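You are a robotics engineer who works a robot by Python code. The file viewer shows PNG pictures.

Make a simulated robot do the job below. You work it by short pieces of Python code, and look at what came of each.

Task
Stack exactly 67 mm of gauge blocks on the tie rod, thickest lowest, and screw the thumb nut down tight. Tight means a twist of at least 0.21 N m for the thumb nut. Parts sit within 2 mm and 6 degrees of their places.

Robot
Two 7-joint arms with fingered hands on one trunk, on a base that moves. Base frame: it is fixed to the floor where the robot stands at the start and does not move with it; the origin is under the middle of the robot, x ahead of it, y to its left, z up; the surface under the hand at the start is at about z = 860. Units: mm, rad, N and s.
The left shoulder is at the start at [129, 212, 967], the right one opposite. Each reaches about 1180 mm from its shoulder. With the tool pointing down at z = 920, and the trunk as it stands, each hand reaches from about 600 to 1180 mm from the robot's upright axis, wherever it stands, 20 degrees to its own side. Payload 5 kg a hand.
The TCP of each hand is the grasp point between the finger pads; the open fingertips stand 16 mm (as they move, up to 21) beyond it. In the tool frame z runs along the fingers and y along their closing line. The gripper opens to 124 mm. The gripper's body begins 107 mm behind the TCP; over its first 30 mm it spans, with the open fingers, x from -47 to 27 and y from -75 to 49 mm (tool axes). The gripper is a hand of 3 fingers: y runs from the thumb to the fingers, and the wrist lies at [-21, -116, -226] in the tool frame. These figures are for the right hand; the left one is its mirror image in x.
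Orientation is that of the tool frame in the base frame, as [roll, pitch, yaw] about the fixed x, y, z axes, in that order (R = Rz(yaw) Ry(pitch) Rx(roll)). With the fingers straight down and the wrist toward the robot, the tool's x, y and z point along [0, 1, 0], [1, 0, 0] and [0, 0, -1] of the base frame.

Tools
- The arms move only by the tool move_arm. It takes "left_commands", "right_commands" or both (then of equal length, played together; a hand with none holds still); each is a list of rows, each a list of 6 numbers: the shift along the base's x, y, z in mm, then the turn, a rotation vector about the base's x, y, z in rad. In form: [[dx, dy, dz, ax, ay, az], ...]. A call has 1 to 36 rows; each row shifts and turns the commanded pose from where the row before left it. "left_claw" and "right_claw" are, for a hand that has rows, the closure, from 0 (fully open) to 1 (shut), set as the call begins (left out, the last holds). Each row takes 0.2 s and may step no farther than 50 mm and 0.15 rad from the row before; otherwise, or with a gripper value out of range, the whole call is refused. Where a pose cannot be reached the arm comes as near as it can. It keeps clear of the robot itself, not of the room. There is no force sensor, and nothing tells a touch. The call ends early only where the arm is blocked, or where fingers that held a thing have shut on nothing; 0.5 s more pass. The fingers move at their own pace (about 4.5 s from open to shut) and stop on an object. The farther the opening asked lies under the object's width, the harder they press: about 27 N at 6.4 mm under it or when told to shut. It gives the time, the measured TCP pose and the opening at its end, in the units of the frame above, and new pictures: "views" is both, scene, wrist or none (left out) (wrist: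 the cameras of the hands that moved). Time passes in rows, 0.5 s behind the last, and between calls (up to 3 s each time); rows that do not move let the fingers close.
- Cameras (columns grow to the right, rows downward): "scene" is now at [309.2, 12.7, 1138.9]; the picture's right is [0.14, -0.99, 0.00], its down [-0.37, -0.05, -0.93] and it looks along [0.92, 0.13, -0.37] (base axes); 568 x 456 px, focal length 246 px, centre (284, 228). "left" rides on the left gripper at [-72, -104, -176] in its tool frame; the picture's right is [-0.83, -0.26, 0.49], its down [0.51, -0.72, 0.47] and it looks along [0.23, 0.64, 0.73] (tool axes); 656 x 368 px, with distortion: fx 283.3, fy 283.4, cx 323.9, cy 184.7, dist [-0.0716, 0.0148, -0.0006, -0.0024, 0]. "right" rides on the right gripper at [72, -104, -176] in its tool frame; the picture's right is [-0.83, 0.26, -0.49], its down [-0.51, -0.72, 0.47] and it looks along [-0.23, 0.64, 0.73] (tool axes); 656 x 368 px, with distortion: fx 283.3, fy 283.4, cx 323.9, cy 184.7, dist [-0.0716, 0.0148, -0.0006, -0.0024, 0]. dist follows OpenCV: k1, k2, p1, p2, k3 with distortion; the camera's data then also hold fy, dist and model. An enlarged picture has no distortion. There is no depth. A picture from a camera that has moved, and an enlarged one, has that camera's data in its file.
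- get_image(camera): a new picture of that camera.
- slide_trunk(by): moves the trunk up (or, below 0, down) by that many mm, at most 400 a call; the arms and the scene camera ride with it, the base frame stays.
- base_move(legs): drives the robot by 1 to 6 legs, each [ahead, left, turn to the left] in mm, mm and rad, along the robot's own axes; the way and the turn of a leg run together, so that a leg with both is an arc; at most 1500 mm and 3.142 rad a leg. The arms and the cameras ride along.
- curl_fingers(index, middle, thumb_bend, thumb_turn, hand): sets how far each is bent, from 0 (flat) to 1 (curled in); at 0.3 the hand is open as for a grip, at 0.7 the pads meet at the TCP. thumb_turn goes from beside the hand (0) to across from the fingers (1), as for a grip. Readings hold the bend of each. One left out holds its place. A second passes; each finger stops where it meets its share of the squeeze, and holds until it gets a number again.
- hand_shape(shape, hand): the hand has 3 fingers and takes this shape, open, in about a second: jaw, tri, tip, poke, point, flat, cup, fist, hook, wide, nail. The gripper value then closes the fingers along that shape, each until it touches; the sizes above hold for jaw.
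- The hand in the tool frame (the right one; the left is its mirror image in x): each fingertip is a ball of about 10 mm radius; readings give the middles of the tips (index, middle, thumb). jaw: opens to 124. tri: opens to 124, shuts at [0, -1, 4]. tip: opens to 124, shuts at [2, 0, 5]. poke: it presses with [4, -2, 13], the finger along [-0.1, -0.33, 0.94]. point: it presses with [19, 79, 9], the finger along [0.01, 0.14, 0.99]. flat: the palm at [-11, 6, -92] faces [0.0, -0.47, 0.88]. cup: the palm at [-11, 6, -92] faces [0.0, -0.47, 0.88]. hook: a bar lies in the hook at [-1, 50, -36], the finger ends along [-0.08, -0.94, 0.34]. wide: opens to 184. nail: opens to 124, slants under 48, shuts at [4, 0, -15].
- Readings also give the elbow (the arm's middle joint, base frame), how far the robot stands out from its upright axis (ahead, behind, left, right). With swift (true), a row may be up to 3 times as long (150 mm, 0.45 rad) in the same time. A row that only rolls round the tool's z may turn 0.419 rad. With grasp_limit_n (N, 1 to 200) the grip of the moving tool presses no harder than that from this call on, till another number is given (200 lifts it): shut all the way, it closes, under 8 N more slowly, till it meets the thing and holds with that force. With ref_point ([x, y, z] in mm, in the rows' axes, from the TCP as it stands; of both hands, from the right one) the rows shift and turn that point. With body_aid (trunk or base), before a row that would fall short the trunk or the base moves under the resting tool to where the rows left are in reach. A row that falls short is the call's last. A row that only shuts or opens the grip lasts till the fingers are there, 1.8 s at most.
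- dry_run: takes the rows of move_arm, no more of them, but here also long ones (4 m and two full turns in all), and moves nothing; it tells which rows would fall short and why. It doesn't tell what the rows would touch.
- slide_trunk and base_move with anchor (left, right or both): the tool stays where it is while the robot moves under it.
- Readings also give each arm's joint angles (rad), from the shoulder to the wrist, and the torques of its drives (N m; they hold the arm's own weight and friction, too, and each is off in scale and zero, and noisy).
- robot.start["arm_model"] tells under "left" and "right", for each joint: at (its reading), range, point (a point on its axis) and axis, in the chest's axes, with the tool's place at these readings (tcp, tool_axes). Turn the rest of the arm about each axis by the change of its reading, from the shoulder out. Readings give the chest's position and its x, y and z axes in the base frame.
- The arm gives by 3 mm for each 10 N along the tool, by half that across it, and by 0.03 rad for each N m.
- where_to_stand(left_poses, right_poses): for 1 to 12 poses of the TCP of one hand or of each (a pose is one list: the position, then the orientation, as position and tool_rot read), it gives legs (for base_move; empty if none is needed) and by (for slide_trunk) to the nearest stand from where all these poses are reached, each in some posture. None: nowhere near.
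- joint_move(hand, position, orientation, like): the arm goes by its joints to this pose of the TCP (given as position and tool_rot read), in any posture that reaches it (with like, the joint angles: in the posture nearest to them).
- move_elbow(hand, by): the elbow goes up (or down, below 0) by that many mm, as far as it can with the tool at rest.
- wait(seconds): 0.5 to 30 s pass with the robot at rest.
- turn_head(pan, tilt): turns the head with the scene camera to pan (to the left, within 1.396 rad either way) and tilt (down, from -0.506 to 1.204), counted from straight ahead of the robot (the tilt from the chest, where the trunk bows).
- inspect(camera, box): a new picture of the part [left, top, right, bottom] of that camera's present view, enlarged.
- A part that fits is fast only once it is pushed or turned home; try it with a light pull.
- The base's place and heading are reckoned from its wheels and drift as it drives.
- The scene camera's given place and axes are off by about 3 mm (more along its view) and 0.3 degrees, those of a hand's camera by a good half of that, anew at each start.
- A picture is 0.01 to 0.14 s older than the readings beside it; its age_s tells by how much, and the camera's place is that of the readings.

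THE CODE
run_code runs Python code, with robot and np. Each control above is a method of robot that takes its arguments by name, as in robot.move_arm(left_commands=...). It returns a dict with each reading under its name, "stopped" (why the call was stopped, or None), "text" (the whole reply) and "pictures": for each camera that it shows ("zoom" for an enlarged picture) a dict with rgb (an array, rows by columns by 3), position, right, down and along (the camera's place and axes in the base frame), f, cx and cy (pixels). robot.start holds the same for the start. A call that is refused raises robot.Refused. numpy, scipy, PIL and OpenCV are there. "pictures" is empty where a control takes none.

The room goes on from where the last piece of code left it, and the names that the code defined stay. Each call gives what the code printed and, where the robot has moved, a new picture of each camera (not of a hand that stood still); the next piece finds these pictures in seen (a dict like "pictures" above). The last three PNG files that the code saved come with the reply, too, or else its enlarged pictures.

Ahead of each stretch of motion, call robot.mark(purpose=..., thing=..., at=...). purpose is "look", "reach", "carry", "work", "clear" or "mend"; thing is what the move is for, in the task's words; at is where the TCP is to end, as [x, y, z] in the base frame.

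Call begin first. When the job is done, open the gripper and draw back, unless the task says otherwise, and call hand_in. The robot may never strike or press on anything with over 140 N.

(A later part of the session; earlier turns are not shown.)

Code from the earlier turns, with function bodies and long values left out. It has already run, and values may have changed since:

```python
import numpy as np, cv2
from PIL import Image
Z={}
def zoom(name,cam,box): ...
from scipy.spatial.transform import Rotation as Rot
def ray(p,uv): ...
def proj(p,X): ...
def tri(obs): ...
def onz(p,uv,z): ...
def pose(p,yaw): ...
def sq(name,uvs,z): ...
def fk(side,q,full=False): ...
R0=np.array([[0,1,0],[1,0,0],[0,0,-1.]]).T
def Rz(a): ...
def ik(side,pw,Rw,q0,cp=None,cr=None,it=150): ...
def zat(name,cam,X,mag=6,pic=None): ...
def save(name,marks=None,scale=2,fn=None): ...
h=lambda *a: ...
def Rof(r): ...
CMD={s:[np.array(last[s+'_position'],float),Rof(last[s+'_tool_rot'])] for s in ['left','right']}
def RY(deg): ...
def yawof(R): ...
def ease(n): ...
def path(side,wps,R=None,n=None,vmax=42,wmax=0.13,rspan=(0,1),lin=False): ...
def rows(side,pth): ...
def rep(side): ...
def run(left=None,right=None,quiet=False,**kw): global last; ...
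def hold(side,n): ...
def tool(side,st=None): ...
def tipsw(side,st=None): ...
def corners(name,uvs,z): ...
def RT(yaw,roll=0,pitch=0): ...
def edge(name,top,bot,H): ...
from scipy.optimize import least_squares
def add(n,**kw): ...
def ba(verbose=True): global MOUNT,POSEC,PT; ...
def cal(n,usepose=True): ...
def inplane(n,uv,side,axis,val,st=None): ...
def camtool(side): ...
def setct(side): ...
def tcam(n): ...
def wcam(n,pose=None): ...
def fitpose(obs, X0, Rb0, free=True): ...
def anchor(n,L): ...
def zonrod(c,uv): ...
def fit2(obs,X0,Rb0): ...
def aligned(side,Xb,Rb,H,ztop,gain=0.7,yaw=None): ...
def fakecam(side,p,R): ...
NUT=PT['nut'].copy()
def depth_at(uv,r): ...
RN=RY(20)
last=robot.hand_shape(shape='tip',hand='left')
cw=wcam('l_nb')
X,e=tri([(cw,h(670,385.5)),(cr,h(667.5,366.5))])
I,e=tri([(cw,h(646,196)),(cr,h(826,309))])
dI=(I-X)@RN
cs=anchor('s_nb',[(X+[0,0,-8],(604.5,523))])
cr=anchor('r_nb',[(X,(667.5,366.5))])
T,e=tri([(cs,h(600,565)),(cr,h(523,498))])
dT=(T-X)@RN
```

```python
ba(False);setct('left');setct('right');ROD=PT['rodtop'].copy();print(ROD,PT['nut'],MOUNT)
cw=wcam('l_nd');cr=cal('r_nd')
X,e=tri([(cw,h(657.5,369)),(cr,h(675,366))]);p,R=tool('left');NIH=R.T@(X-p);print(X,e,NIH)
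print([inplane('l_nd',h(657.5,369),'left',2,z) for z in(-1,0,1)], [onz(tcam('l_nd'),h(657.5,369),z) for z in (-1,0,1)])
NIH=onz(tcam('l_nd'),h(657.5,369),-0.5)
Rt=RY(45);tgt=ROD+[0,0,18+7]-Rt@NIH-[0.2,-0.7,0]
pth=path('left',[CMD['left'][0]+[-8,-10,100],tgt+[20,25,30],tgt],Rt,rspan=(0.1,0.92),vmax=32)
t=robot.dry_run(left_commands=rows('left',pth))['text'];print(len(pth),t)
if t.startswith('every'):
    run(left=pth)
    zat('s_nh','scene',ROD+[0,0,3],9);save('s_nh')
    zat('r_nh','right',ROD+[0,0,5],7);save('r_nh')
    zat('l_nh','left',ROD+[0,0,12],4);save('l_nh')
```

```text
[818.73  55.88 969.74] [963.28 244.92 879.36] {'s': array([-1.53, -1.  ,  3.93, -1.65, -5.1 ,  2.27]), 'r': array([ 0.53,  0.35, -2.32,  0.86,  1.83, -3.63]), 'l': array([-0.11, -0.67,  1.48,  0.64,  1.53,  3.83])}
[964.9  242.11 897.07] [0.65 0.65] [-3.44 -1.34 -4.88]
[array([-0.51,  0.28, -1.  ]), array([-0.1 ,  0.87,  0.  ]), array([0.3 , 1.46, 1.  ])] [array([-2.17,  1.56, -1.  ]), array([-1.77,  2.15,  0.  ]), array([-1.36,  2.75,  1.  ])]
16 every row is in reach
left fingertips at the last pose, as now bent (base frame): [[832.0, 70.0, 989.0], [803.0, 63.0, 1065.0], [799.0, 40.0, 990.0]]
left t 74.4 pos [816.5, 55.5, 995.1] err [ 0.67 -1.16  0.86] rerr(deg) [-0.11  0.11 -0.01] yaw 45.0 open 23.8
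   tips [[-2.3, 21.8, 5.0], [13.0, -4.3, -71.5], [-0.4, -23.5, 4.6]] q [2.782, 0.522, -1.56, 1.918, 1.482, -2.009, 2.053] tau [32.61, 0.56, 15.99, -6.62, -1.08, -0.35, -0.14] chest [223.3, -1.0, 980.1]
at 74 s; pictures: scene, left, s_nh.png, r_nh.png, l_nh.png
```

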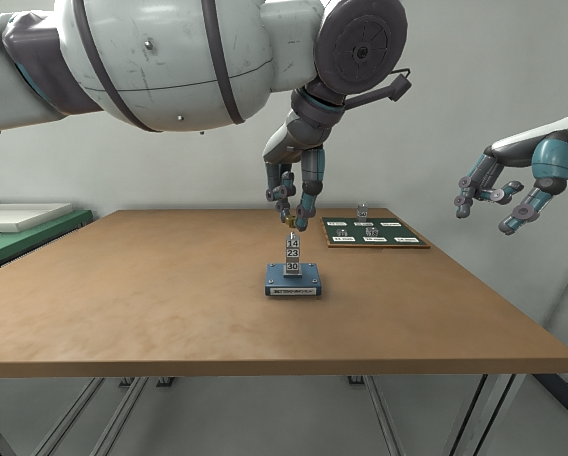

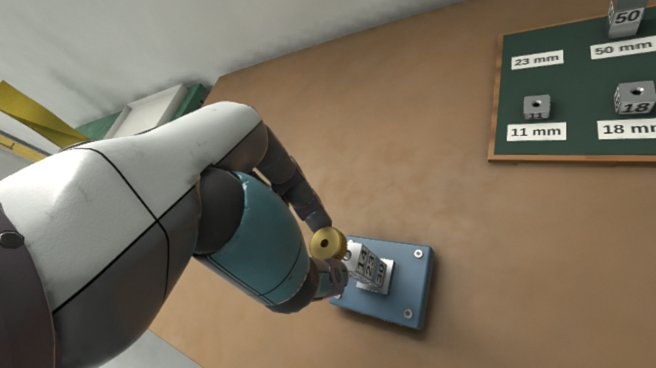

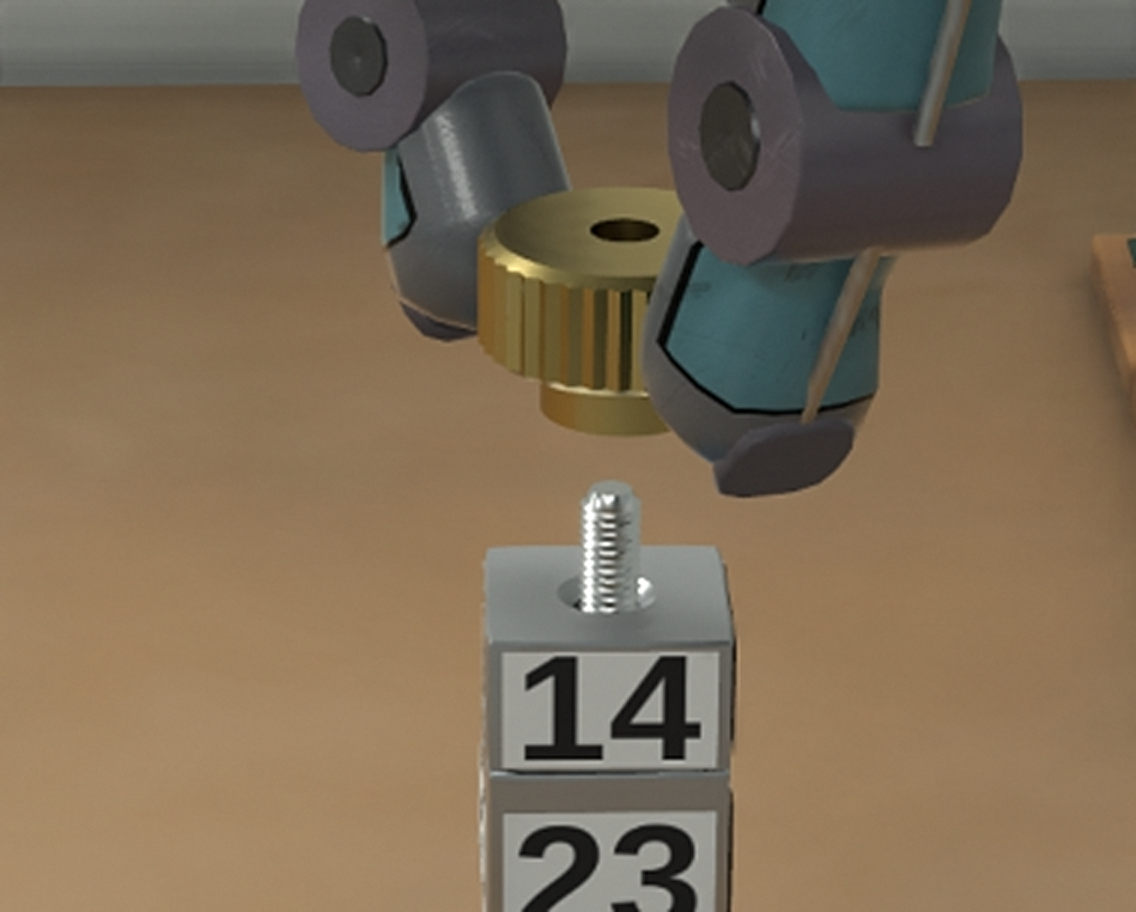

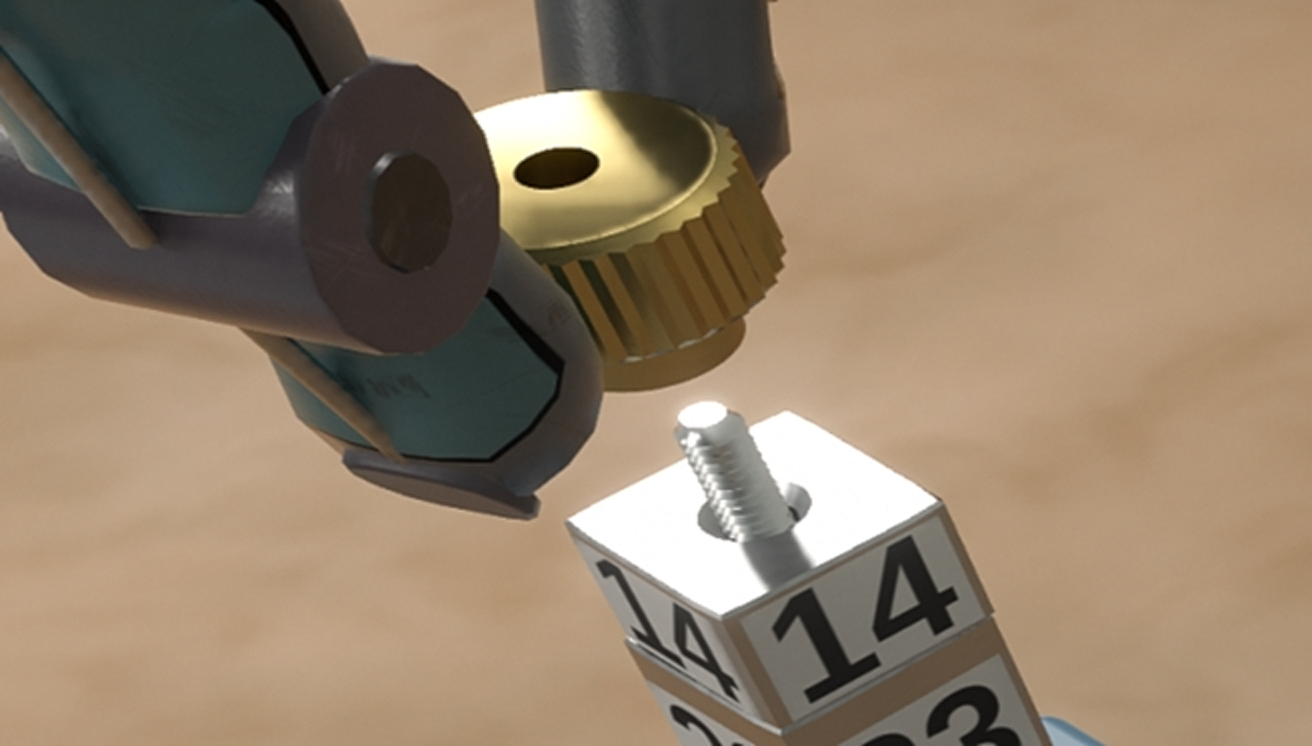

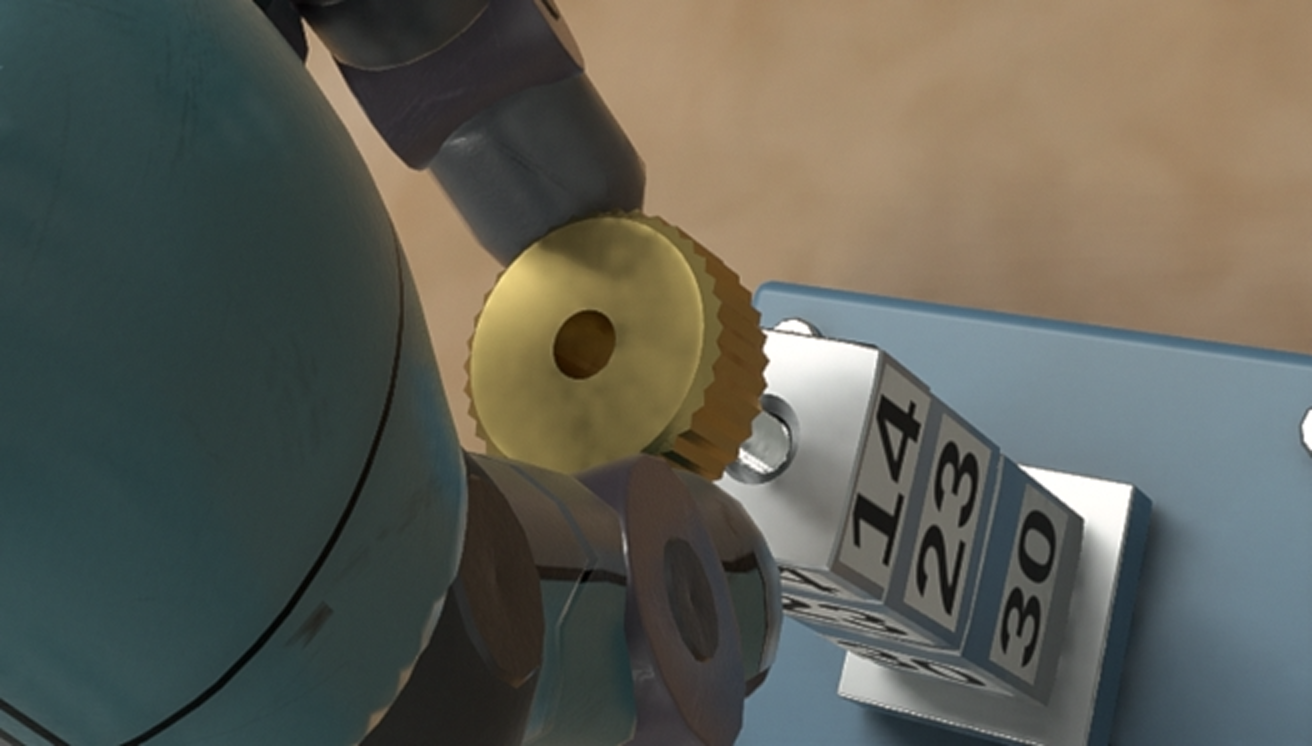

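```python
TH=np.linspace(0,2*np.pi,721)
def circ(X,Rn,r,z): return X+np.c_[r*np.cos(TH),r*np.sin(TH),np.full_like(TH,z)]@Rn.T
def sdist(P,uv):
    i=np.linalg.norm(P[:-1]-uv,axis=1).argmin();t=P[i+1]-P[i-1 if i else -2];t/=np.linalg.norm(t);d=np.array(uv)-P[i];return t[0]*d[1]-t[1]*d[0]
def fitnut(obs,X0,rad=None):
    def res(x):
        Rn=Rot.from_rotvec([x[3],x[4],0]).as_matrix()@R0;r=[]
        for c,hole,top,col in obs:
            if hole is not None: r+=list((proj(c,x[:3])*2-hole)*2)
            for L,rr,z in((top,x[5],0),(col,x[6],x[7])):
                if L:
                    Pp=proj(c,circ(x[:3],Rn,rr,z))*2;r+=[sdist(Pp,uv) for uv in L]
        r+=list((x[5:]-[12.6,7.8,18])/0.15);return np.array(r)
    s=least_squares(res,np.r_[X0,0,0,12.6,7.8,18],diff_step=None,x_scale=[1,1,1,.05,.05,1,1,1]);x=s.x
    Rn=Rot.from_rotvec([x[3],x[4],0]).as_matrix()@R0
    print('top-rod',x[:3]-ROD,'tilt',np.degrees(x[3:5]),'bottom',x[:3]+Rn@[0,0,18]-ROD,'dims',x[5:],'rms',np.sqrt(np.mean(s.fun**2)).round(2));return x[:3],Rn
cs=anchor('s_nh',[(ROD,(611,488))]);cr=anchor('r_nh',[(ROD,(702.5,415))])
Xn,Rn=fitnut([(cs,(624.5,230),[(625,187),(560,193),(494,232)],[(540.5,408),(580,431),(620,435),(660,432)]),
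(cr,(556.5,168),[(715,150),(590,89),(560,248),(650,222)],[(746,328),(720,364),(680,382),(620,391)])],ROD+[0,0,26])
print('14 top',tri([(cs,h(606,593)),(cr,h(754.5,510))])[0]-ROD)
print('nut in cmd tool frame',CMD['left'][1].T@(Xn-CMD['left'][0]))
```

```text
s_nh anchor shift px [ 0.37 -1.88]
r_nh anchor shift px [ 3.08 -4.09]
top-rod [-1.65 -1.21 27.45] tilt [ 0.71 -0.88] bottom [-1.38 -0.99  9.46] dims [12.47  7.92 17.93] rms 0.78
14 top [  0.3    0.42 -11.4 ]
nut in cmd tool frame [-2.29 -0.53 -2.95]
at 74 s; pictures: none, as the robot has not moved
```

```python
pa,Ra=aligned('left',Xn,Rn,18,ROD[2]+18+0.3,gain=0.7,yaw=0)
run(left=path('left',[pa+[0,0,4],pa],Ra,n=3,rspan=(0,0.6)))
zat('s_ni','scene',ROD+[0,0,3],9);save('s_ni')
zat('r_ni','right',ROD+[0,0,5],7);save('r_ni')
```

```text
left t 75.3 pos [818.3, 57.0, 985.1] err [ 0.93 -0.78  0.02] rerr(deg) [ 0.15 -0.11 -0.01] yaw 45.0 open 23.5
   tips [[-1.1, 22.2, 4.7], [12.9, -3.3, -71.2], [-1.0, -22.1, 3.1]] q [2.77, 0.527, -1.564, 1.923, 1.477, -2.004, 2.054] tau [32.93, 0.58, 15.75, -6.88, -1.28, -0.43, -0.12] chest [223.4, -1.2, 980.0]
at 75 s; pictures: scene, left, s_ni.png, r_ni.png
```

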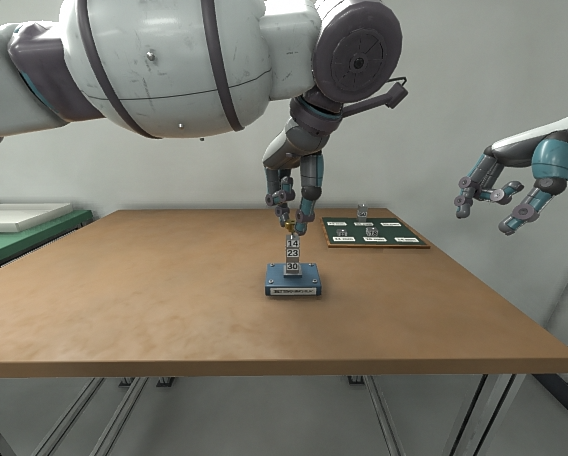

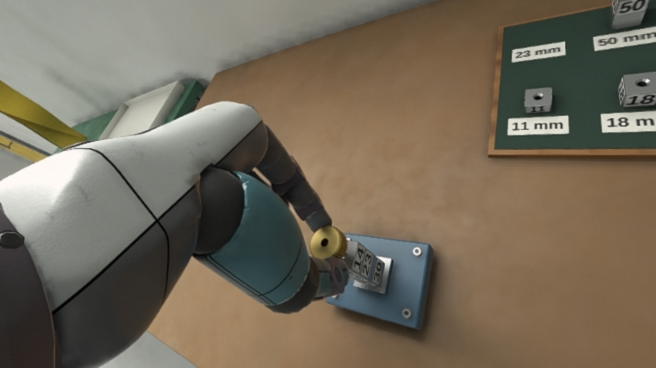

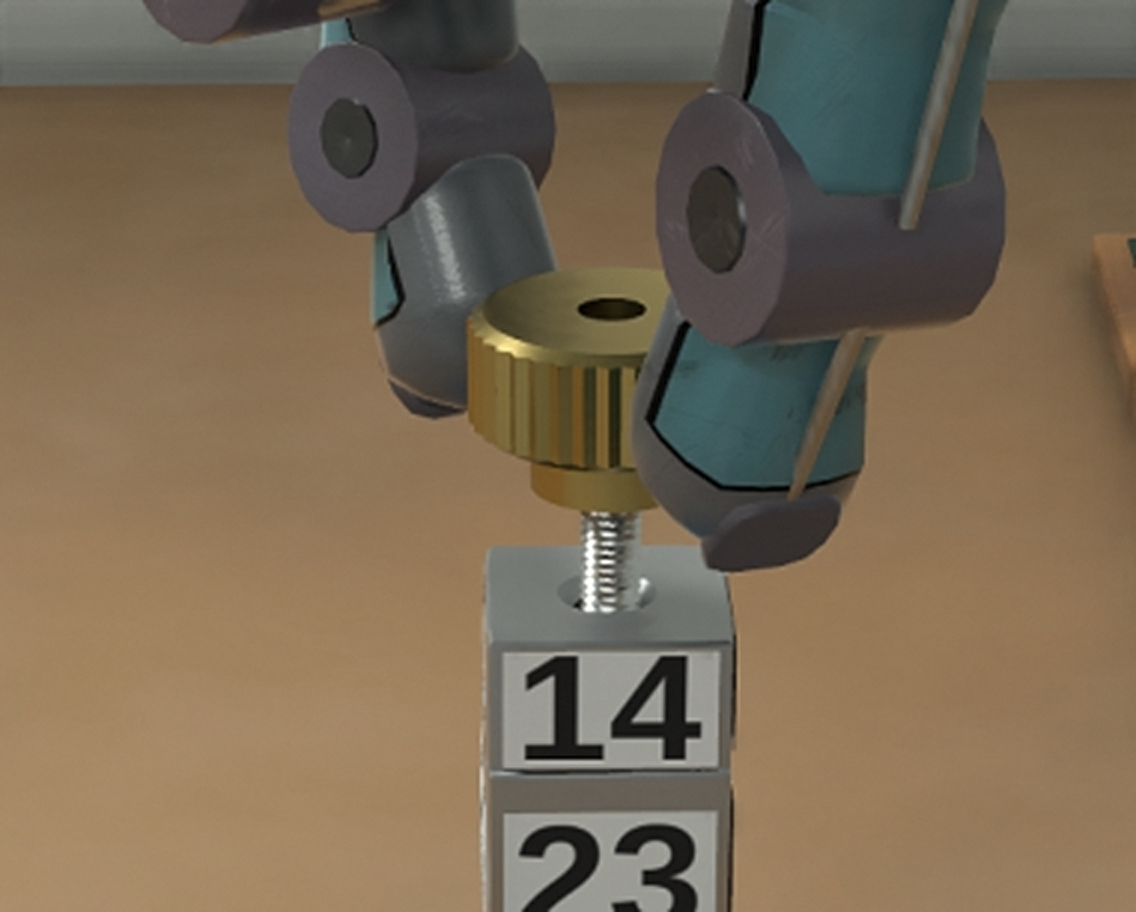

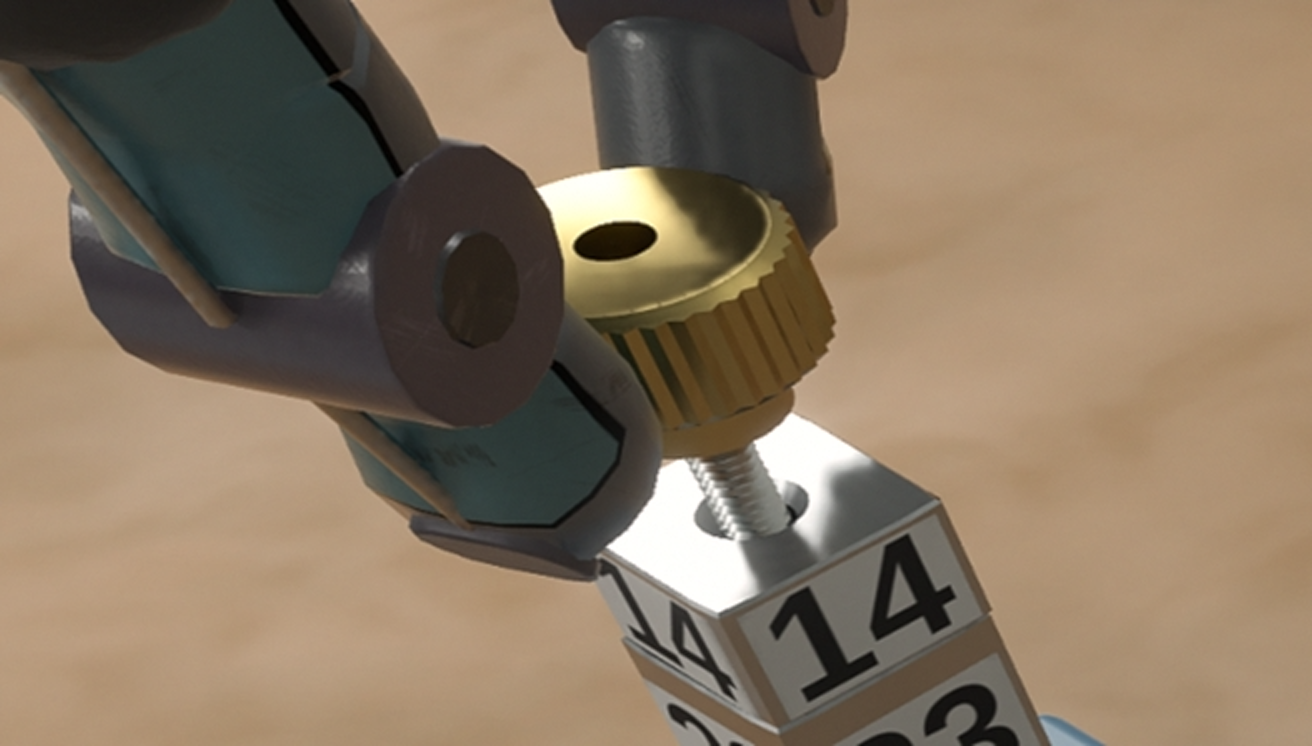

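```python
T14=ROD+[0.3,0.42,-11.4]
cs=anchor('s_ni',[(T14,(606,593))]);cr=anchor('r_ni',[(T14,(752,509))])
Xn,Rn=fitnut([(cs,(611.5,308.5),[(612,268),(484,311)],[(531.5,486),(570,508),(650,510)]),
(cr,(615,241),[(769,222),(650,166),(620,318),(700,294)],[(794,396),(770,432),(675,459)])],ROD+[0,0,18])
def boxfor(cam,X,mag):
    p=robot.get_image(camera=cam)['pictures'][cam];u,v=proj(p,np.array(X,float));H,W=p['rgb'].shape[:2];w_,h_=W/mag/2,H/mag/2
    return [int(round(u-w_)),int(round(v-h_)),int(round(u+w_)),int(round(v+h_))]
BOX={'scene':(boxfor('scene',ROD+[0,0,0],9),boxfor('scene',ROD+[-15,0,-83],6)),'right':(boxfor('right',ROD+[0,0,2],7),boxfor('right',ROD+[-10,-15,-83],6))}
def grab(cam,i): return robot.inspect(camera=cam,box=BOX[cam][i])['pictures']['zoom']
gray=lambda p:cv2.GaussianBlur(cv2.cvtColor(p['rgb'],cv2.COLOR_RGB2GRAY).astype(np.float32),(0,0),1)
def edges(p):
    g=np.log(gray(p)+20);return g-cv2.GaussianBlur(g,(0,0),4)
REF={'scene':(cs,'s_ni',grab('scene',1)),'right':(cr,'r_ni',grab('right',1))}
def shift(a,b,m=30):
    r=cv2.matchTemplate(edges(b),edges(a)[m+60:-m,m:-m],cv2.TM_CCOEFF_NORMED);_,s,_,(x,y)=cv2.minMaxLoc(r)
    f=lambda a,b,c:0.5*(a-c)/(a-2*b+c)
    if not(0<x<r.shape[1]-1 and 0<y<r.shape[0]-1): return np.array([x-m,y-m-60.]),0
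    return np.array([x-m+f(*r[y,x-1:x+2]),y-m-60+f(*r[y-1:y+2,x])]),s
def view(cam):
    c0,n0,b0=REF[cam];b=grab(cam,1);p=grab(cam,0);d,s=shift(b0,b)
    c=dict(c0);c['rgb']=p['rgb'];c['f']=p['f']
    c['cx']=p['cx']+(c0['cx']-Z[n0]['cx'])*p['f']/c0['f']+d[0]*p['f']/b['f'];c['cy']=p['cy']+(c0['cy']-Z[n0]['cy'])*p['f']/c0['f']+d[1]*p['f']/b['f'];c['score']=s;c['shift']=d
    return c
def findhole(c,zlo=4,zhi=21):
    g=gray(c);best=None
    a=np.ptp(proj(c,circ(ROD+[0,0,12],R0,3.3,0)),axis=0);A=cv2.contourArea(proj(c,circ(ROD+[0,0,12],R0,3.3,0)).astype(np.float32))
    for th in range(25,110,5):
        n,lab,st,cen=cv2.connectedComponentsWithStats((g<th).astype(np.uint8))
        for i in range(1,n):
            if 0.7*A<st[i,4]<1.3*A and abs(st[i,2]-a[0])<5 and abs(st[i,3]-a[1])<4:
                z,e=zonrod(c,cen[i]*2+0.5)
                if e<30 and zlo<z-ROD[2]<zhi:
                    sc=abs(st[i,4]/A-1)
                    if best is None or sc<best[0]:best=(sc,cen[i]+0.25,z-ROD[2],e/2)
    return best
NM=0
def measure(show=True):
    global NM,VS,VR
    NM+=1;VS,VR=view('scene'),view('right');a,b=findhole(VS),findhole(VR);out=None
    txt='shift %s %.2f %s %.2f'%(VS['shift'],VS['score'],VR['shift'],VR['score'])
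    if a:txt+=' | scene z %.2f (off %.1fpx)'%(a[2],a[3]);out=a[2]
    if b:txt+=' | right z %.2f (off %.1fpx)'%(b[2],b[3]);out=out or b[2]
    if a and b:
        X,e=tri([(VS,a[1]),(VR,b[1])]);txt+=' | top-rod %s'%(X-ROD);out=X[2]-ROD[2]
    print(txt)
    if show:
        im=np.zeros((456,568+656,3),np.uint8);im[:,:568]=VS['rgb'];im[:373,568:]=VR['rgb'];Image.fromarray(im).save('m%02d.png'%NM)
    return out
measure()
```

```text
s_ni anchor shift px [ 1.27 -1.31]
r_ni anchor shift px [ 4.07 -3.18]
top-rod [ 0.29  0.05 18.57] tilt [-0.01  0.32] bottom [0.19 0.04 0.57] dims [12.44  7.87 18.04] rms 1.41
shift [-0. -0.] 1.00 [ 0.   -0.01] 1.00 | scene z 18.86 (off 1.1px) | right z 18.46 (off 1.6px) | top-rod [ 0.31  0.19 18.55]
at 75 s; pictures: m01.png
```

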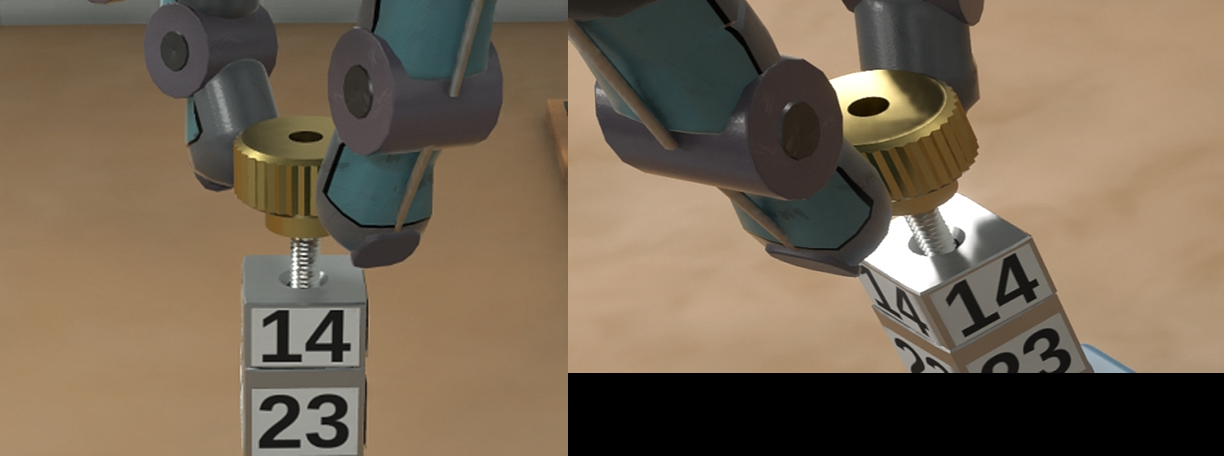

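```python
Z0=CMD['left'][0][2]-18.55   # commanded z minus nut-top height, unloaded
run(left=path('left',[CMD['left'][0]+[-0.15,-0.05,-3.2]],n=3))
z=measure();print('expected',CMD['left'][0][2]-Z0)
```

```text
left t 76.2 pos [817.2, 57.2, 982.3] err [-0.02 -0.53  0.42] rerr(deg) [ 0.23 -0.03 -0.01] yaw 45.0 open 24.5
   tips [[-1.1, 22.2, 4.7], [12.9, -3.3, -71.2], [-1.0, -22.1, 3.1]] q [2.765, 0.527, -1.566, 1.929, 1.473, -2.002, 2.059] tau [33.47, 0.31, 15.91, -6.8, -1.21, -0.42, -0.16] chest [223.3, -1.2, 980.1]
shift [-0.09  0.03] 1.00 [0.46 0.13] 0.98 | scene z 14.76 (off 2.3px) | right z 14.66 (off 2.6px) | top-rod [ 0.54  0.5  14.51]
expected 15.349999999999909
at 76 s; pictures: scene, left, m02.png
```

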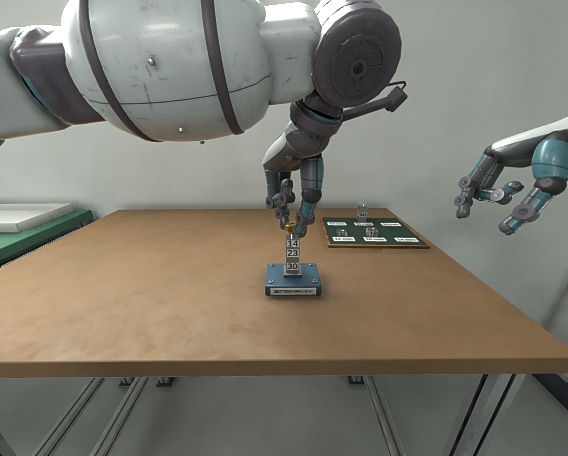

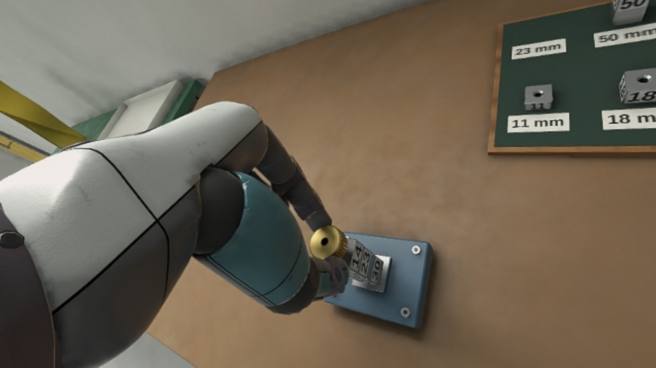

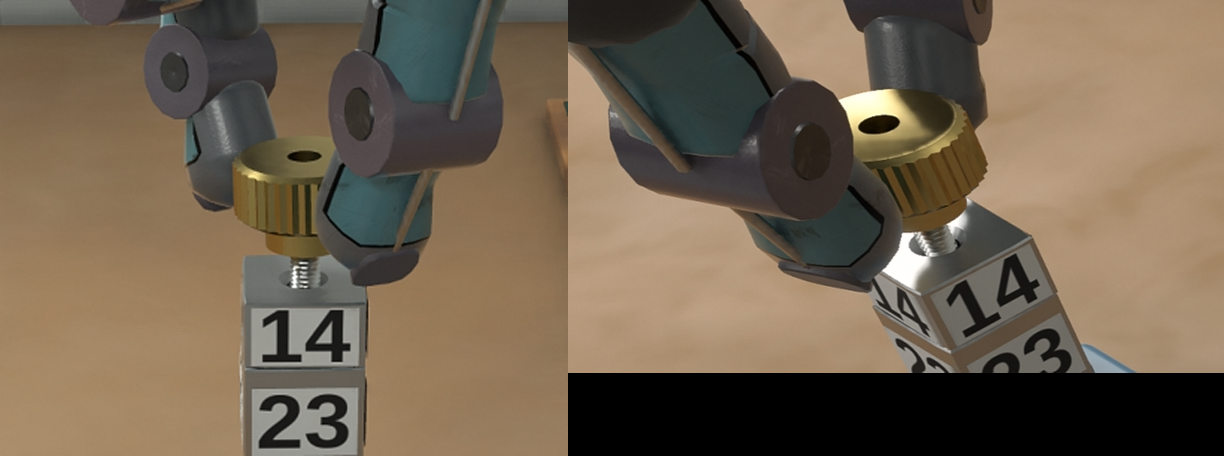

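```python
Z0+=0.4
run(left=path('left',[CMD['left'][0]+[-0.25,-0.25,-3.0]],n=3))
z=measure();print('expected',CMD['left'][0][2]-Z0)
```

```text
left t 76.9 pos [815.6, 57.2, 978.0] err [-1.37 -0.28 -0.88] rerr(deg) [ 0.23 -0.03 -0.01] yaw 45.0 open 24.7
   tips [[-1.1, 22.2, 4.7], [12.9, -3.3, -71.2], [-1.0, -22.1, 3.1]] q [2.761, 0.527, -1.566, 1.93, 1.471, -2.0, 2.061] tau [33.13, 0.44, 15.86, -6.51, -1.21, -0.34, -0.12] chest [223.3, -1.2, 980.1]
shift [-0.1 -0. ] 1.00 [0.2  0.15] 0.99 | scene z 13.26 (off 2.3px) | right z 12.96 (off 1.7px) | top-rod [ 0.39  0.43 12.96]
expected 11.949999999999932
at 77 s; pictures: scene, m03.png
```

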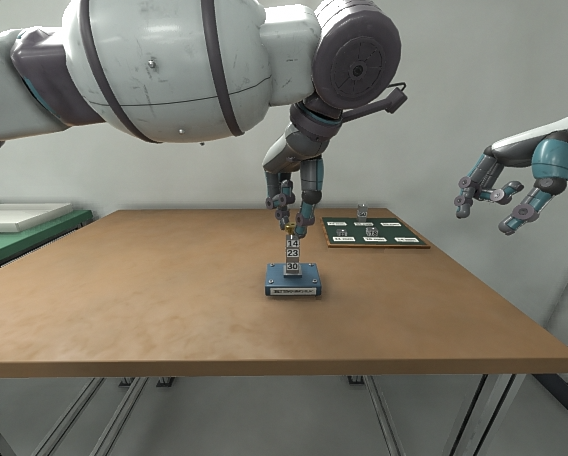

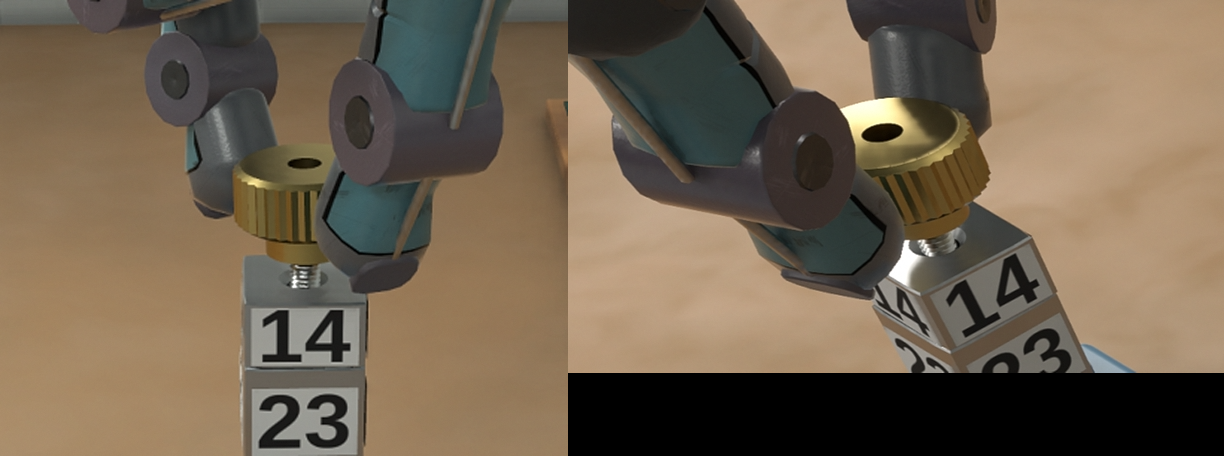

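```python
run(left=path('left',[CMD['left'][0]+[-0.15,-0.15,-2.0]],n=2))
z=measure();print('expected',CMD['left'][0][2]-Z0)
r=robot.get_image(camera='left');print([k for k in r.keys()])
```

```text
left t 77.5 pos [816.6, 57.2, 977.4] err [-0.22 -0.13  0.52] rerr(deg) [ 0.23 -0.19 -0.01] yaw 45.0 open 24.7
   tips [[-1.1, 22.2, 4.7], [12.9, -3.3, -71.2], [-1.0, -22.1, 3.1]] q [2.759, 0.527, -1.566, 1.934, 1.47, -2.0, 2.065] tau [33.26, -0.38, 15.7, -6.66, -1.09, -0.43, -0.18] chest [223.4, -1.2, 980.1]
shift [ 0.3  -0.04] 0.99 [0.02 0.57] 0.98 | scene z 10.66 (off 0.3px) | right z 10.56 (off 0.4px) | top-rod [-0.07  0.03 10.62]
expected 9.949999999999932
['stopped', 'text', 'taken', 'pictures']
at 77 s; pictures: scene, m04.png
```

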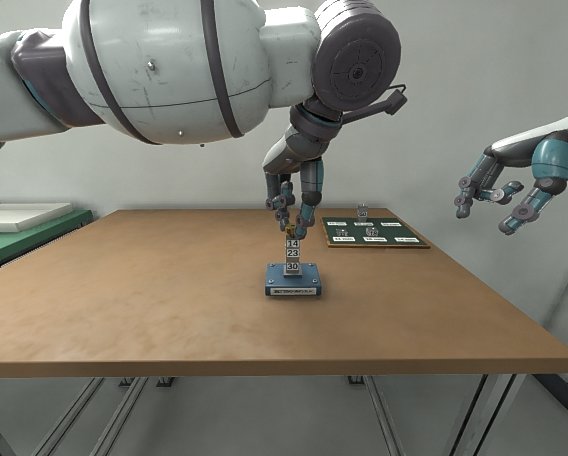

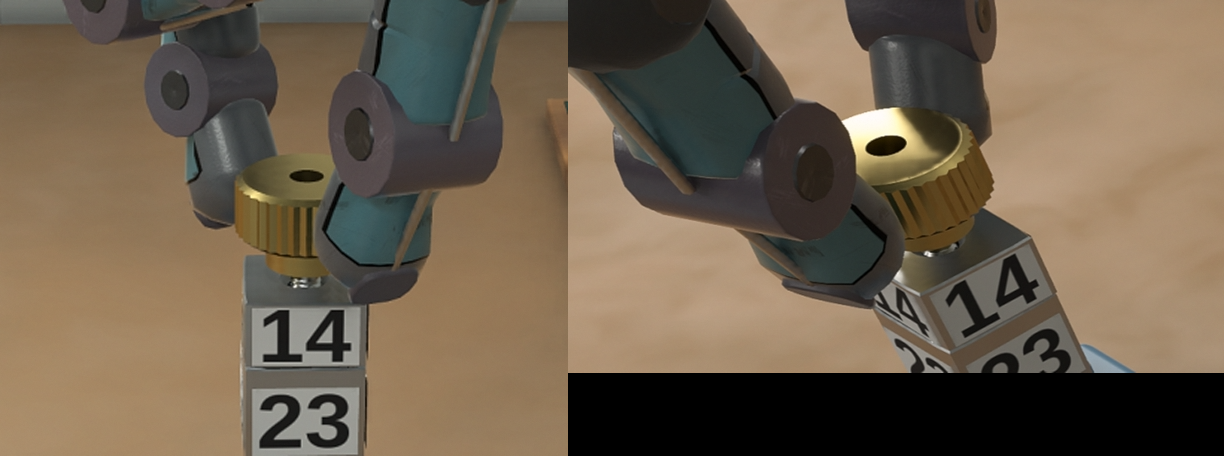

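```python
NV=np.array([-1.9,0,0])
AX=CMD['left'][0]+CMD['left'][1]@NV;print(AX-ROD)
def twist(deg,dz,n=None,step=0.14,centre=None,ramp=2):
    p,R=CMD['left'];c=p+R@NV;c1=c if centre is None else np.r_[centre[:2],c[2]]
    a=np.radians(deg)
    if n is None:n=int(np.ceil(abs(a)/step))+ramp
    wv=np.array([min(1,(i+1)/(ramp+1),(n-i)/(ramp+1)) for i in range(n)]);s=np.cumsum(wv)/wv.sum()
    return [(c+(c1-c)*u+[0,0,dz*u]-Rz(a*u)@R@NV,Rz(a*u)@R) for u in s]
robot.mark(purpose='work',thing='thumb nut',at=[float(x) for x in CMD['left'][0]+[0,0,-1]])
run(left=twist(-100,-0.8))
z=measure();print('expected',CMD['left'][0][2]-Z0)
```

```text
[-0.57  0.11  7.14]
left t 80.7 pos [820.7, 57.7, 977.0] err [0.98 0.62 0.92] rerr(deg) [-0.27 -0.43 -0.05] yaw -55.0 open 25.2
   tips [[-1.1, 22.2, 4.7], [12.9, -3.3, -71.2], [-0.2, -21.4, 3.5]] q [2.52, 0.81, -1.318, 1.925, 1.723, -1.271, 0.218] tau [31.38, -2.06, 16.56, -2.63, 0.61, 0.83, 0.03] chest [223.7, 0.6, 981.8]
shift [-0.33  3.83] 0.97 [-1.22 -1.19] 0.98 | scene z 9.96 (off 0.2px) | right z 10.46 (off 0.3px) | top-rod [-0.09  0.11 10.2 ]
expected 9.149999999999977
at 81 s; pictures: scene, left, m05.png
```

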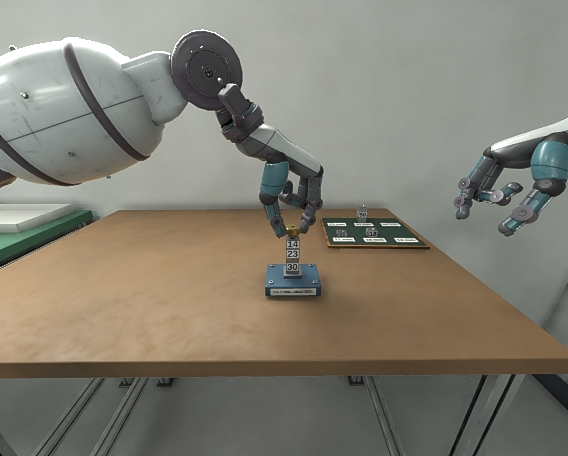

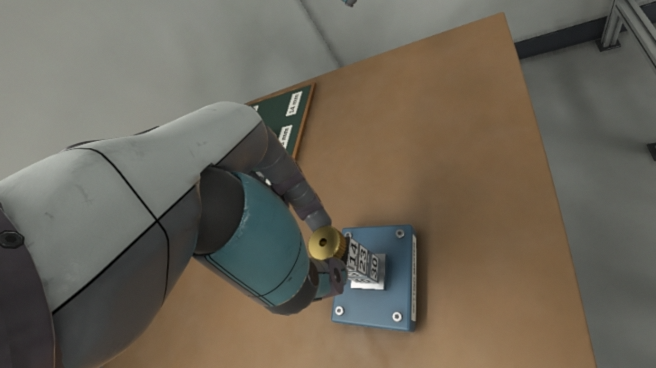

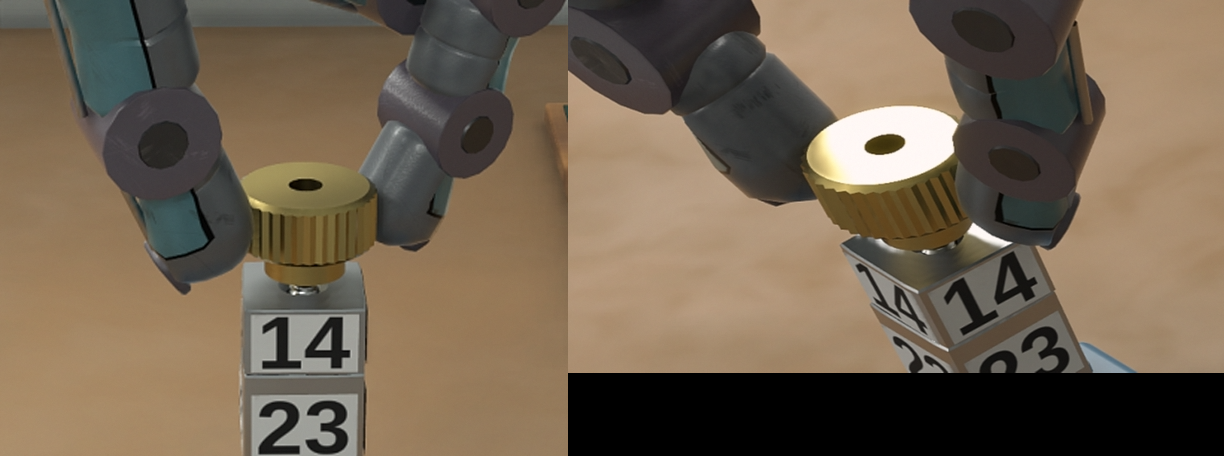

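```python
def lefthole(name):
    zat(name,'left',ROD+[0,0,8],4);c=tcam(name);g=gray(c);u0=proj(c,np.array([-2,0,-2.]));best=None
    for th in range(25,110,5):
        n,lab,st,cen=cv2.connectedComponentsWithStats((g<th).astype(np.uint8))
        for i in range(1,n):
            if 600<st[i,4]<1000 and 26<st[i,2]<37 and 29<st[i,3]<40 and np.linalg.norm(cen[i]-u0)<40:
                sc=abs(st[i,4]-840)
                if best is None or sc<best[0]:best=(sc,cen[i]+0.25)
    if best is None: print('no hole');return None
    return onz(c,best[1],-2.2)
print('in hand',lefthole('l_t1'),'was',onz(tcam('l_nh'),h(584.5,344.5),-2.2))
pth=twist(-130,-0.1)
t=robot.dry_run(left_commands=rows('left',pth))['text'];print(t)
if t.startswith('every'):
    run(left=pth);print(last['left_elbow'])
    z=measure();print('expected',CMD['left'][0][2]-Z0);print('in hand',lefthole('l_t2'));save('l_t2',scale=1)
```

```text
in hand [-1.7   2.34 -2.2 ] was [-2.63  0.84 -2.2 ]
every row is in reach
left fingertips at the last pose, as now bent (base frame): [[796.0, 58.0, 971.0], [818.0, 41.0, 1047.0], [839.0, 52.0, 973.0]]
left t 84.7 pos [819.6, 54.7, 976.7] err [1.6  0.61 0.72] rerr(deg) [-0.42  0.16  0.06] yaw 175.1 open 24.2
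   tips [[-2.3, 20.1, 4.7], [12.8, -2.2, -72.4], [-0.6, -22.8, 4.2]] q [2.765, 0.398, -1.782, 1.382, 2.519, -2.011, -2.143] tau [37.58, 0.81, 15.29, -5.74, 1.05, -0.55, -0.18] chest [223.2, 0.5, 981.7]
[648.1, 364.3, 1164.3]
shift [-0.09  2.39] 0.96 [1.98 1.54] 0.96 | right z 9.76 (off 0.2px)
expected 9.049999999999955
in hand [-0.88  1.17 -2.2 ]
at 85 s; pictures: scene, left, m06.png, l_t2.png
```

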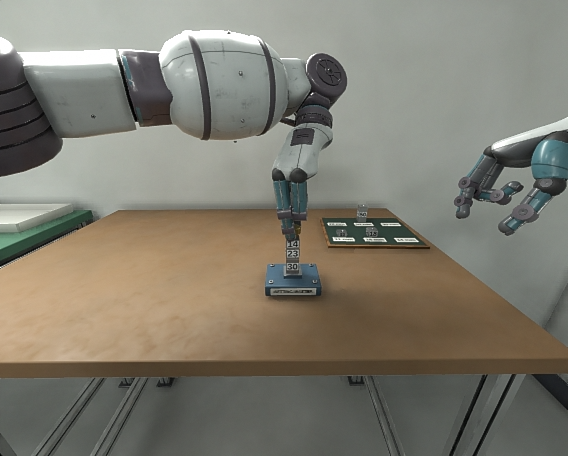

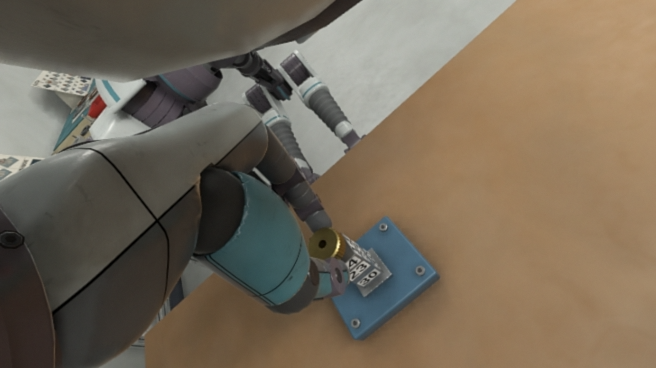

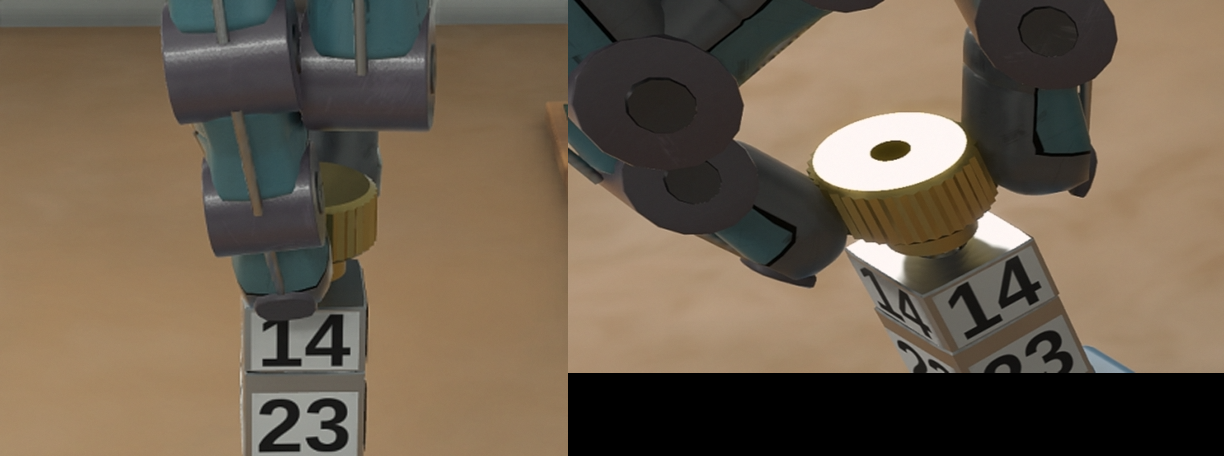

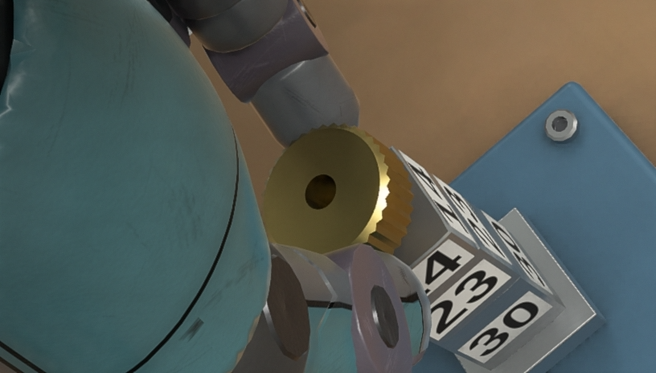

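```python
NV=np.array([-1.4,-0.4,0]);AX=ROD+[-0.3,-0.5,0];YAW=-185.
def swing(y1,ztop,step,ramp=2):
    """turn about the rod's axis to yaw y1, ending upright with the pinch set for a nut top at ztop above the rod's tip"""
    p,R=CMD['left'];c=p+R@NV;c1=np.r_[AX[:2],Z0+ztop];a=np.radians(y1-YAW)
    tilt=Rot.from_matrix(RY(YAW).T@R).as_rotvec()
    n=int(np.ceil(abs(a)/step))+ramp
    wv=np.array([min(1,(i+1)/(ramp+1),(n-i)/(ramp+1)) for i in range(n)]);out=[]
    for u in np.cumsum(wv)/wv.sum():
        Ru=RY(YAW+(y1-YAW)*u)@Rot.from_rotvec(tilt*(1-u)).as_matrix();out.append((c+(c1-c)*u-Ru@NV,Ru))
    return out
def back(y1,ztop):
    global YAW
    pth=hold('left',1)+swing(y1,ztop,0.25)
    t=robot.dry_run(left_commands=rows('left',pth))['text'];assert t.startswith('every'),t
    try: run(left=pth,left_claw=0.61)
    except robot.Refused as e:
        print('refused',e);run(left=pth,left_claw=0.61,swift=True)
    YAW=y1;assert not last['stopped']
def stroke(y1,ztop,force=7):
    global YAW
    pth=hold('left',1)+swing(y1,ztop,0.145)
    t=robot.dry_run(left_commands=rows('left',pth))['text'];assert t.startswith('every'),t
    run(left=pth,left_claw=1.0,grasp_limit_n=force);YAW=y1;assert not last['stopped']
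back(55,10.1)
z=measure();print('in hand',lefthole('l_t3'));save('l_t3',scale=1)
```

```text
left t 90.4 pos [816.8, 56.3, 978.4] err [-0.72 -0.21  1.37] rerr(deg) [ 0.1  -0.21  0.07] yaw 55.1 open 47.8
   tips [[0.1, 32.2, 5.1], [12.5, -3.4, -57.1], [-0.3, -34.9, 4.4]] q [2.824, 0.483, -1.656, 1.89, 1.557, -2.018, 2.234] tau [33.5, 0.13, 15.12, -7.39, -1.12, -0.68, -0.18] chest [222.6, -0.1, 979.6]
shift [-0.96  1.26] 0.98 [ 1.67 -0.79] 0.98 | scene z 9.76 (off 0.3px) | right z 9.66 (off 0.4px) | top-rod [0.06 0.04 9.67]
in hand [-2.9  2.  -2.2]
at 90 s; pictures: scene, left, m07.png, l_t3.png
```

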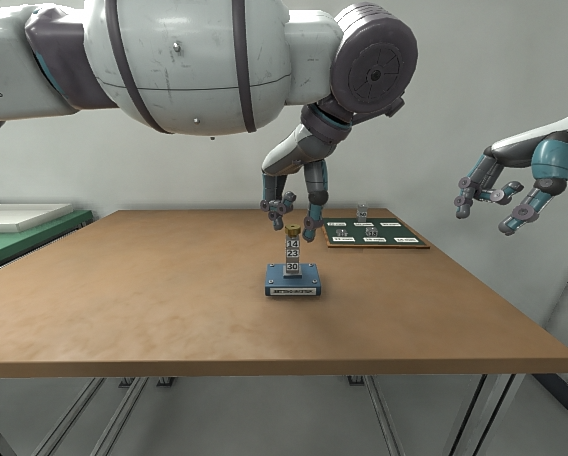

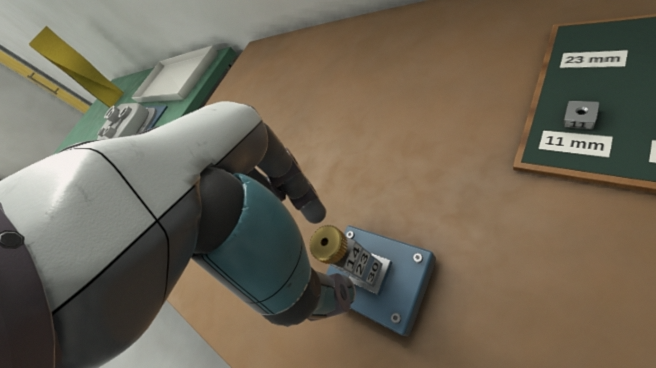

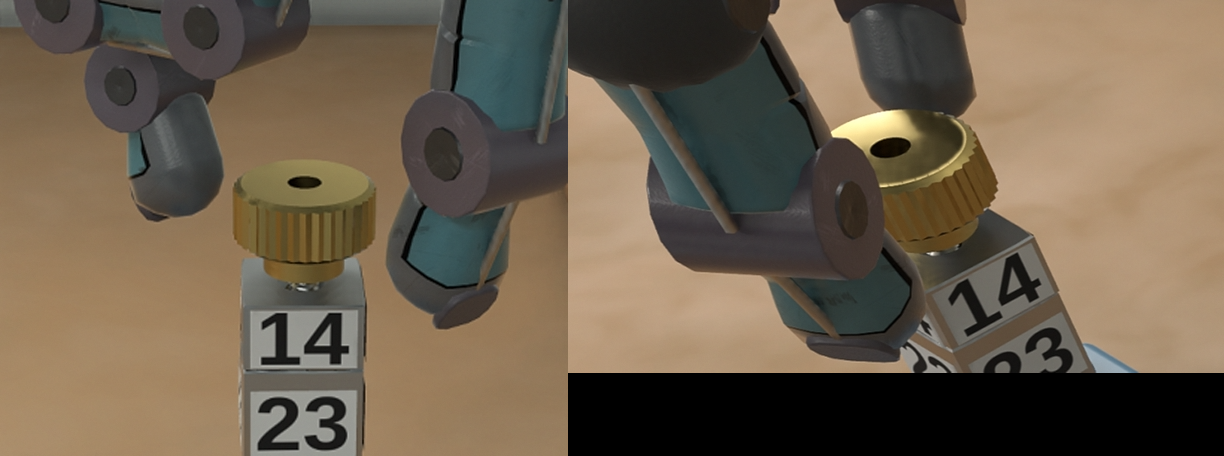

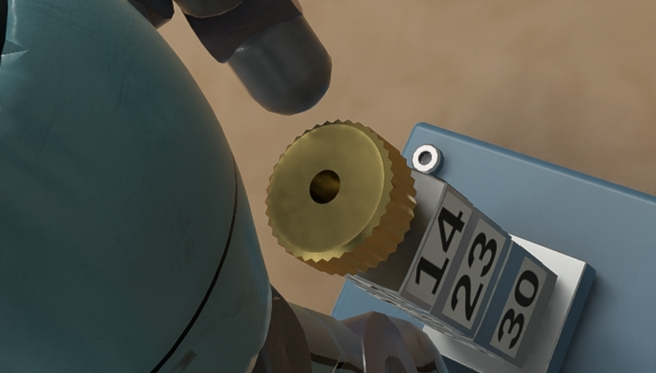

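```python
stroke(-190,9.2)
z=measure();print('in hand',lefthole('l_t4'))
back(50,9.0)
z=measure();print('in hand',lefthole('l_t5'))
```

```text
left t 98.7 pos [817.0, 54.1, 976.5] err [-0.8   0.03  0.37] rerr(deg) [-0.14  0.18 -0.1 ] yaw 169.9 open 22.7
   tips [[-2.0, 19.8, 4.5], [11.6, -1.9, -70.6], [-0.4, -23.2, 4.5]] q [2.845, 0.358, -1.909, 1.375, 2.562, -2.011, -2.292] tau [37.98, -0.43, 14.67, -6.17, 1.25, -0.59, -0.26] chest [222.5, -0.0, 979.6]
shift [0.23 1.36] 0.96 [1.05 0.64] 0.98 | right z 9.26 (off 0.2px)
in hand [-2.06  0.01 -2.2 ]
left t 104.2 pos [817.7, 55.8, 976.2] err [ 0.08 -0.79  0.27] rerr(deg) [-0.09 -0.07 -0.14] yaw 49.9 open 47.5
   tips [[-1.0, 33.7, 5.1], [12.9, -5.7, -56.8], [0.4, -35.1, 4.4]] q [2.787, 0.506, -1.611, 1.916, 1.501, -2.009, 2.15] tau [33.92, -0.28, 15.44, -6.93, -1.2, -0.61, -0.21] chest [223.3, -0.5, 980.9]
shift [-1.52  2.83] 0.95 [ 2.   -1.02] 0.98 | scene z 8.96 (off 0.4px) | right z 8.96 (off 0.5px) | top-rod [0.07 0.08 8.89]
in hand [-1.92  1.82 -2.2 ]
at 104 s; pictures: scene, left, m08.png, m09.png
```

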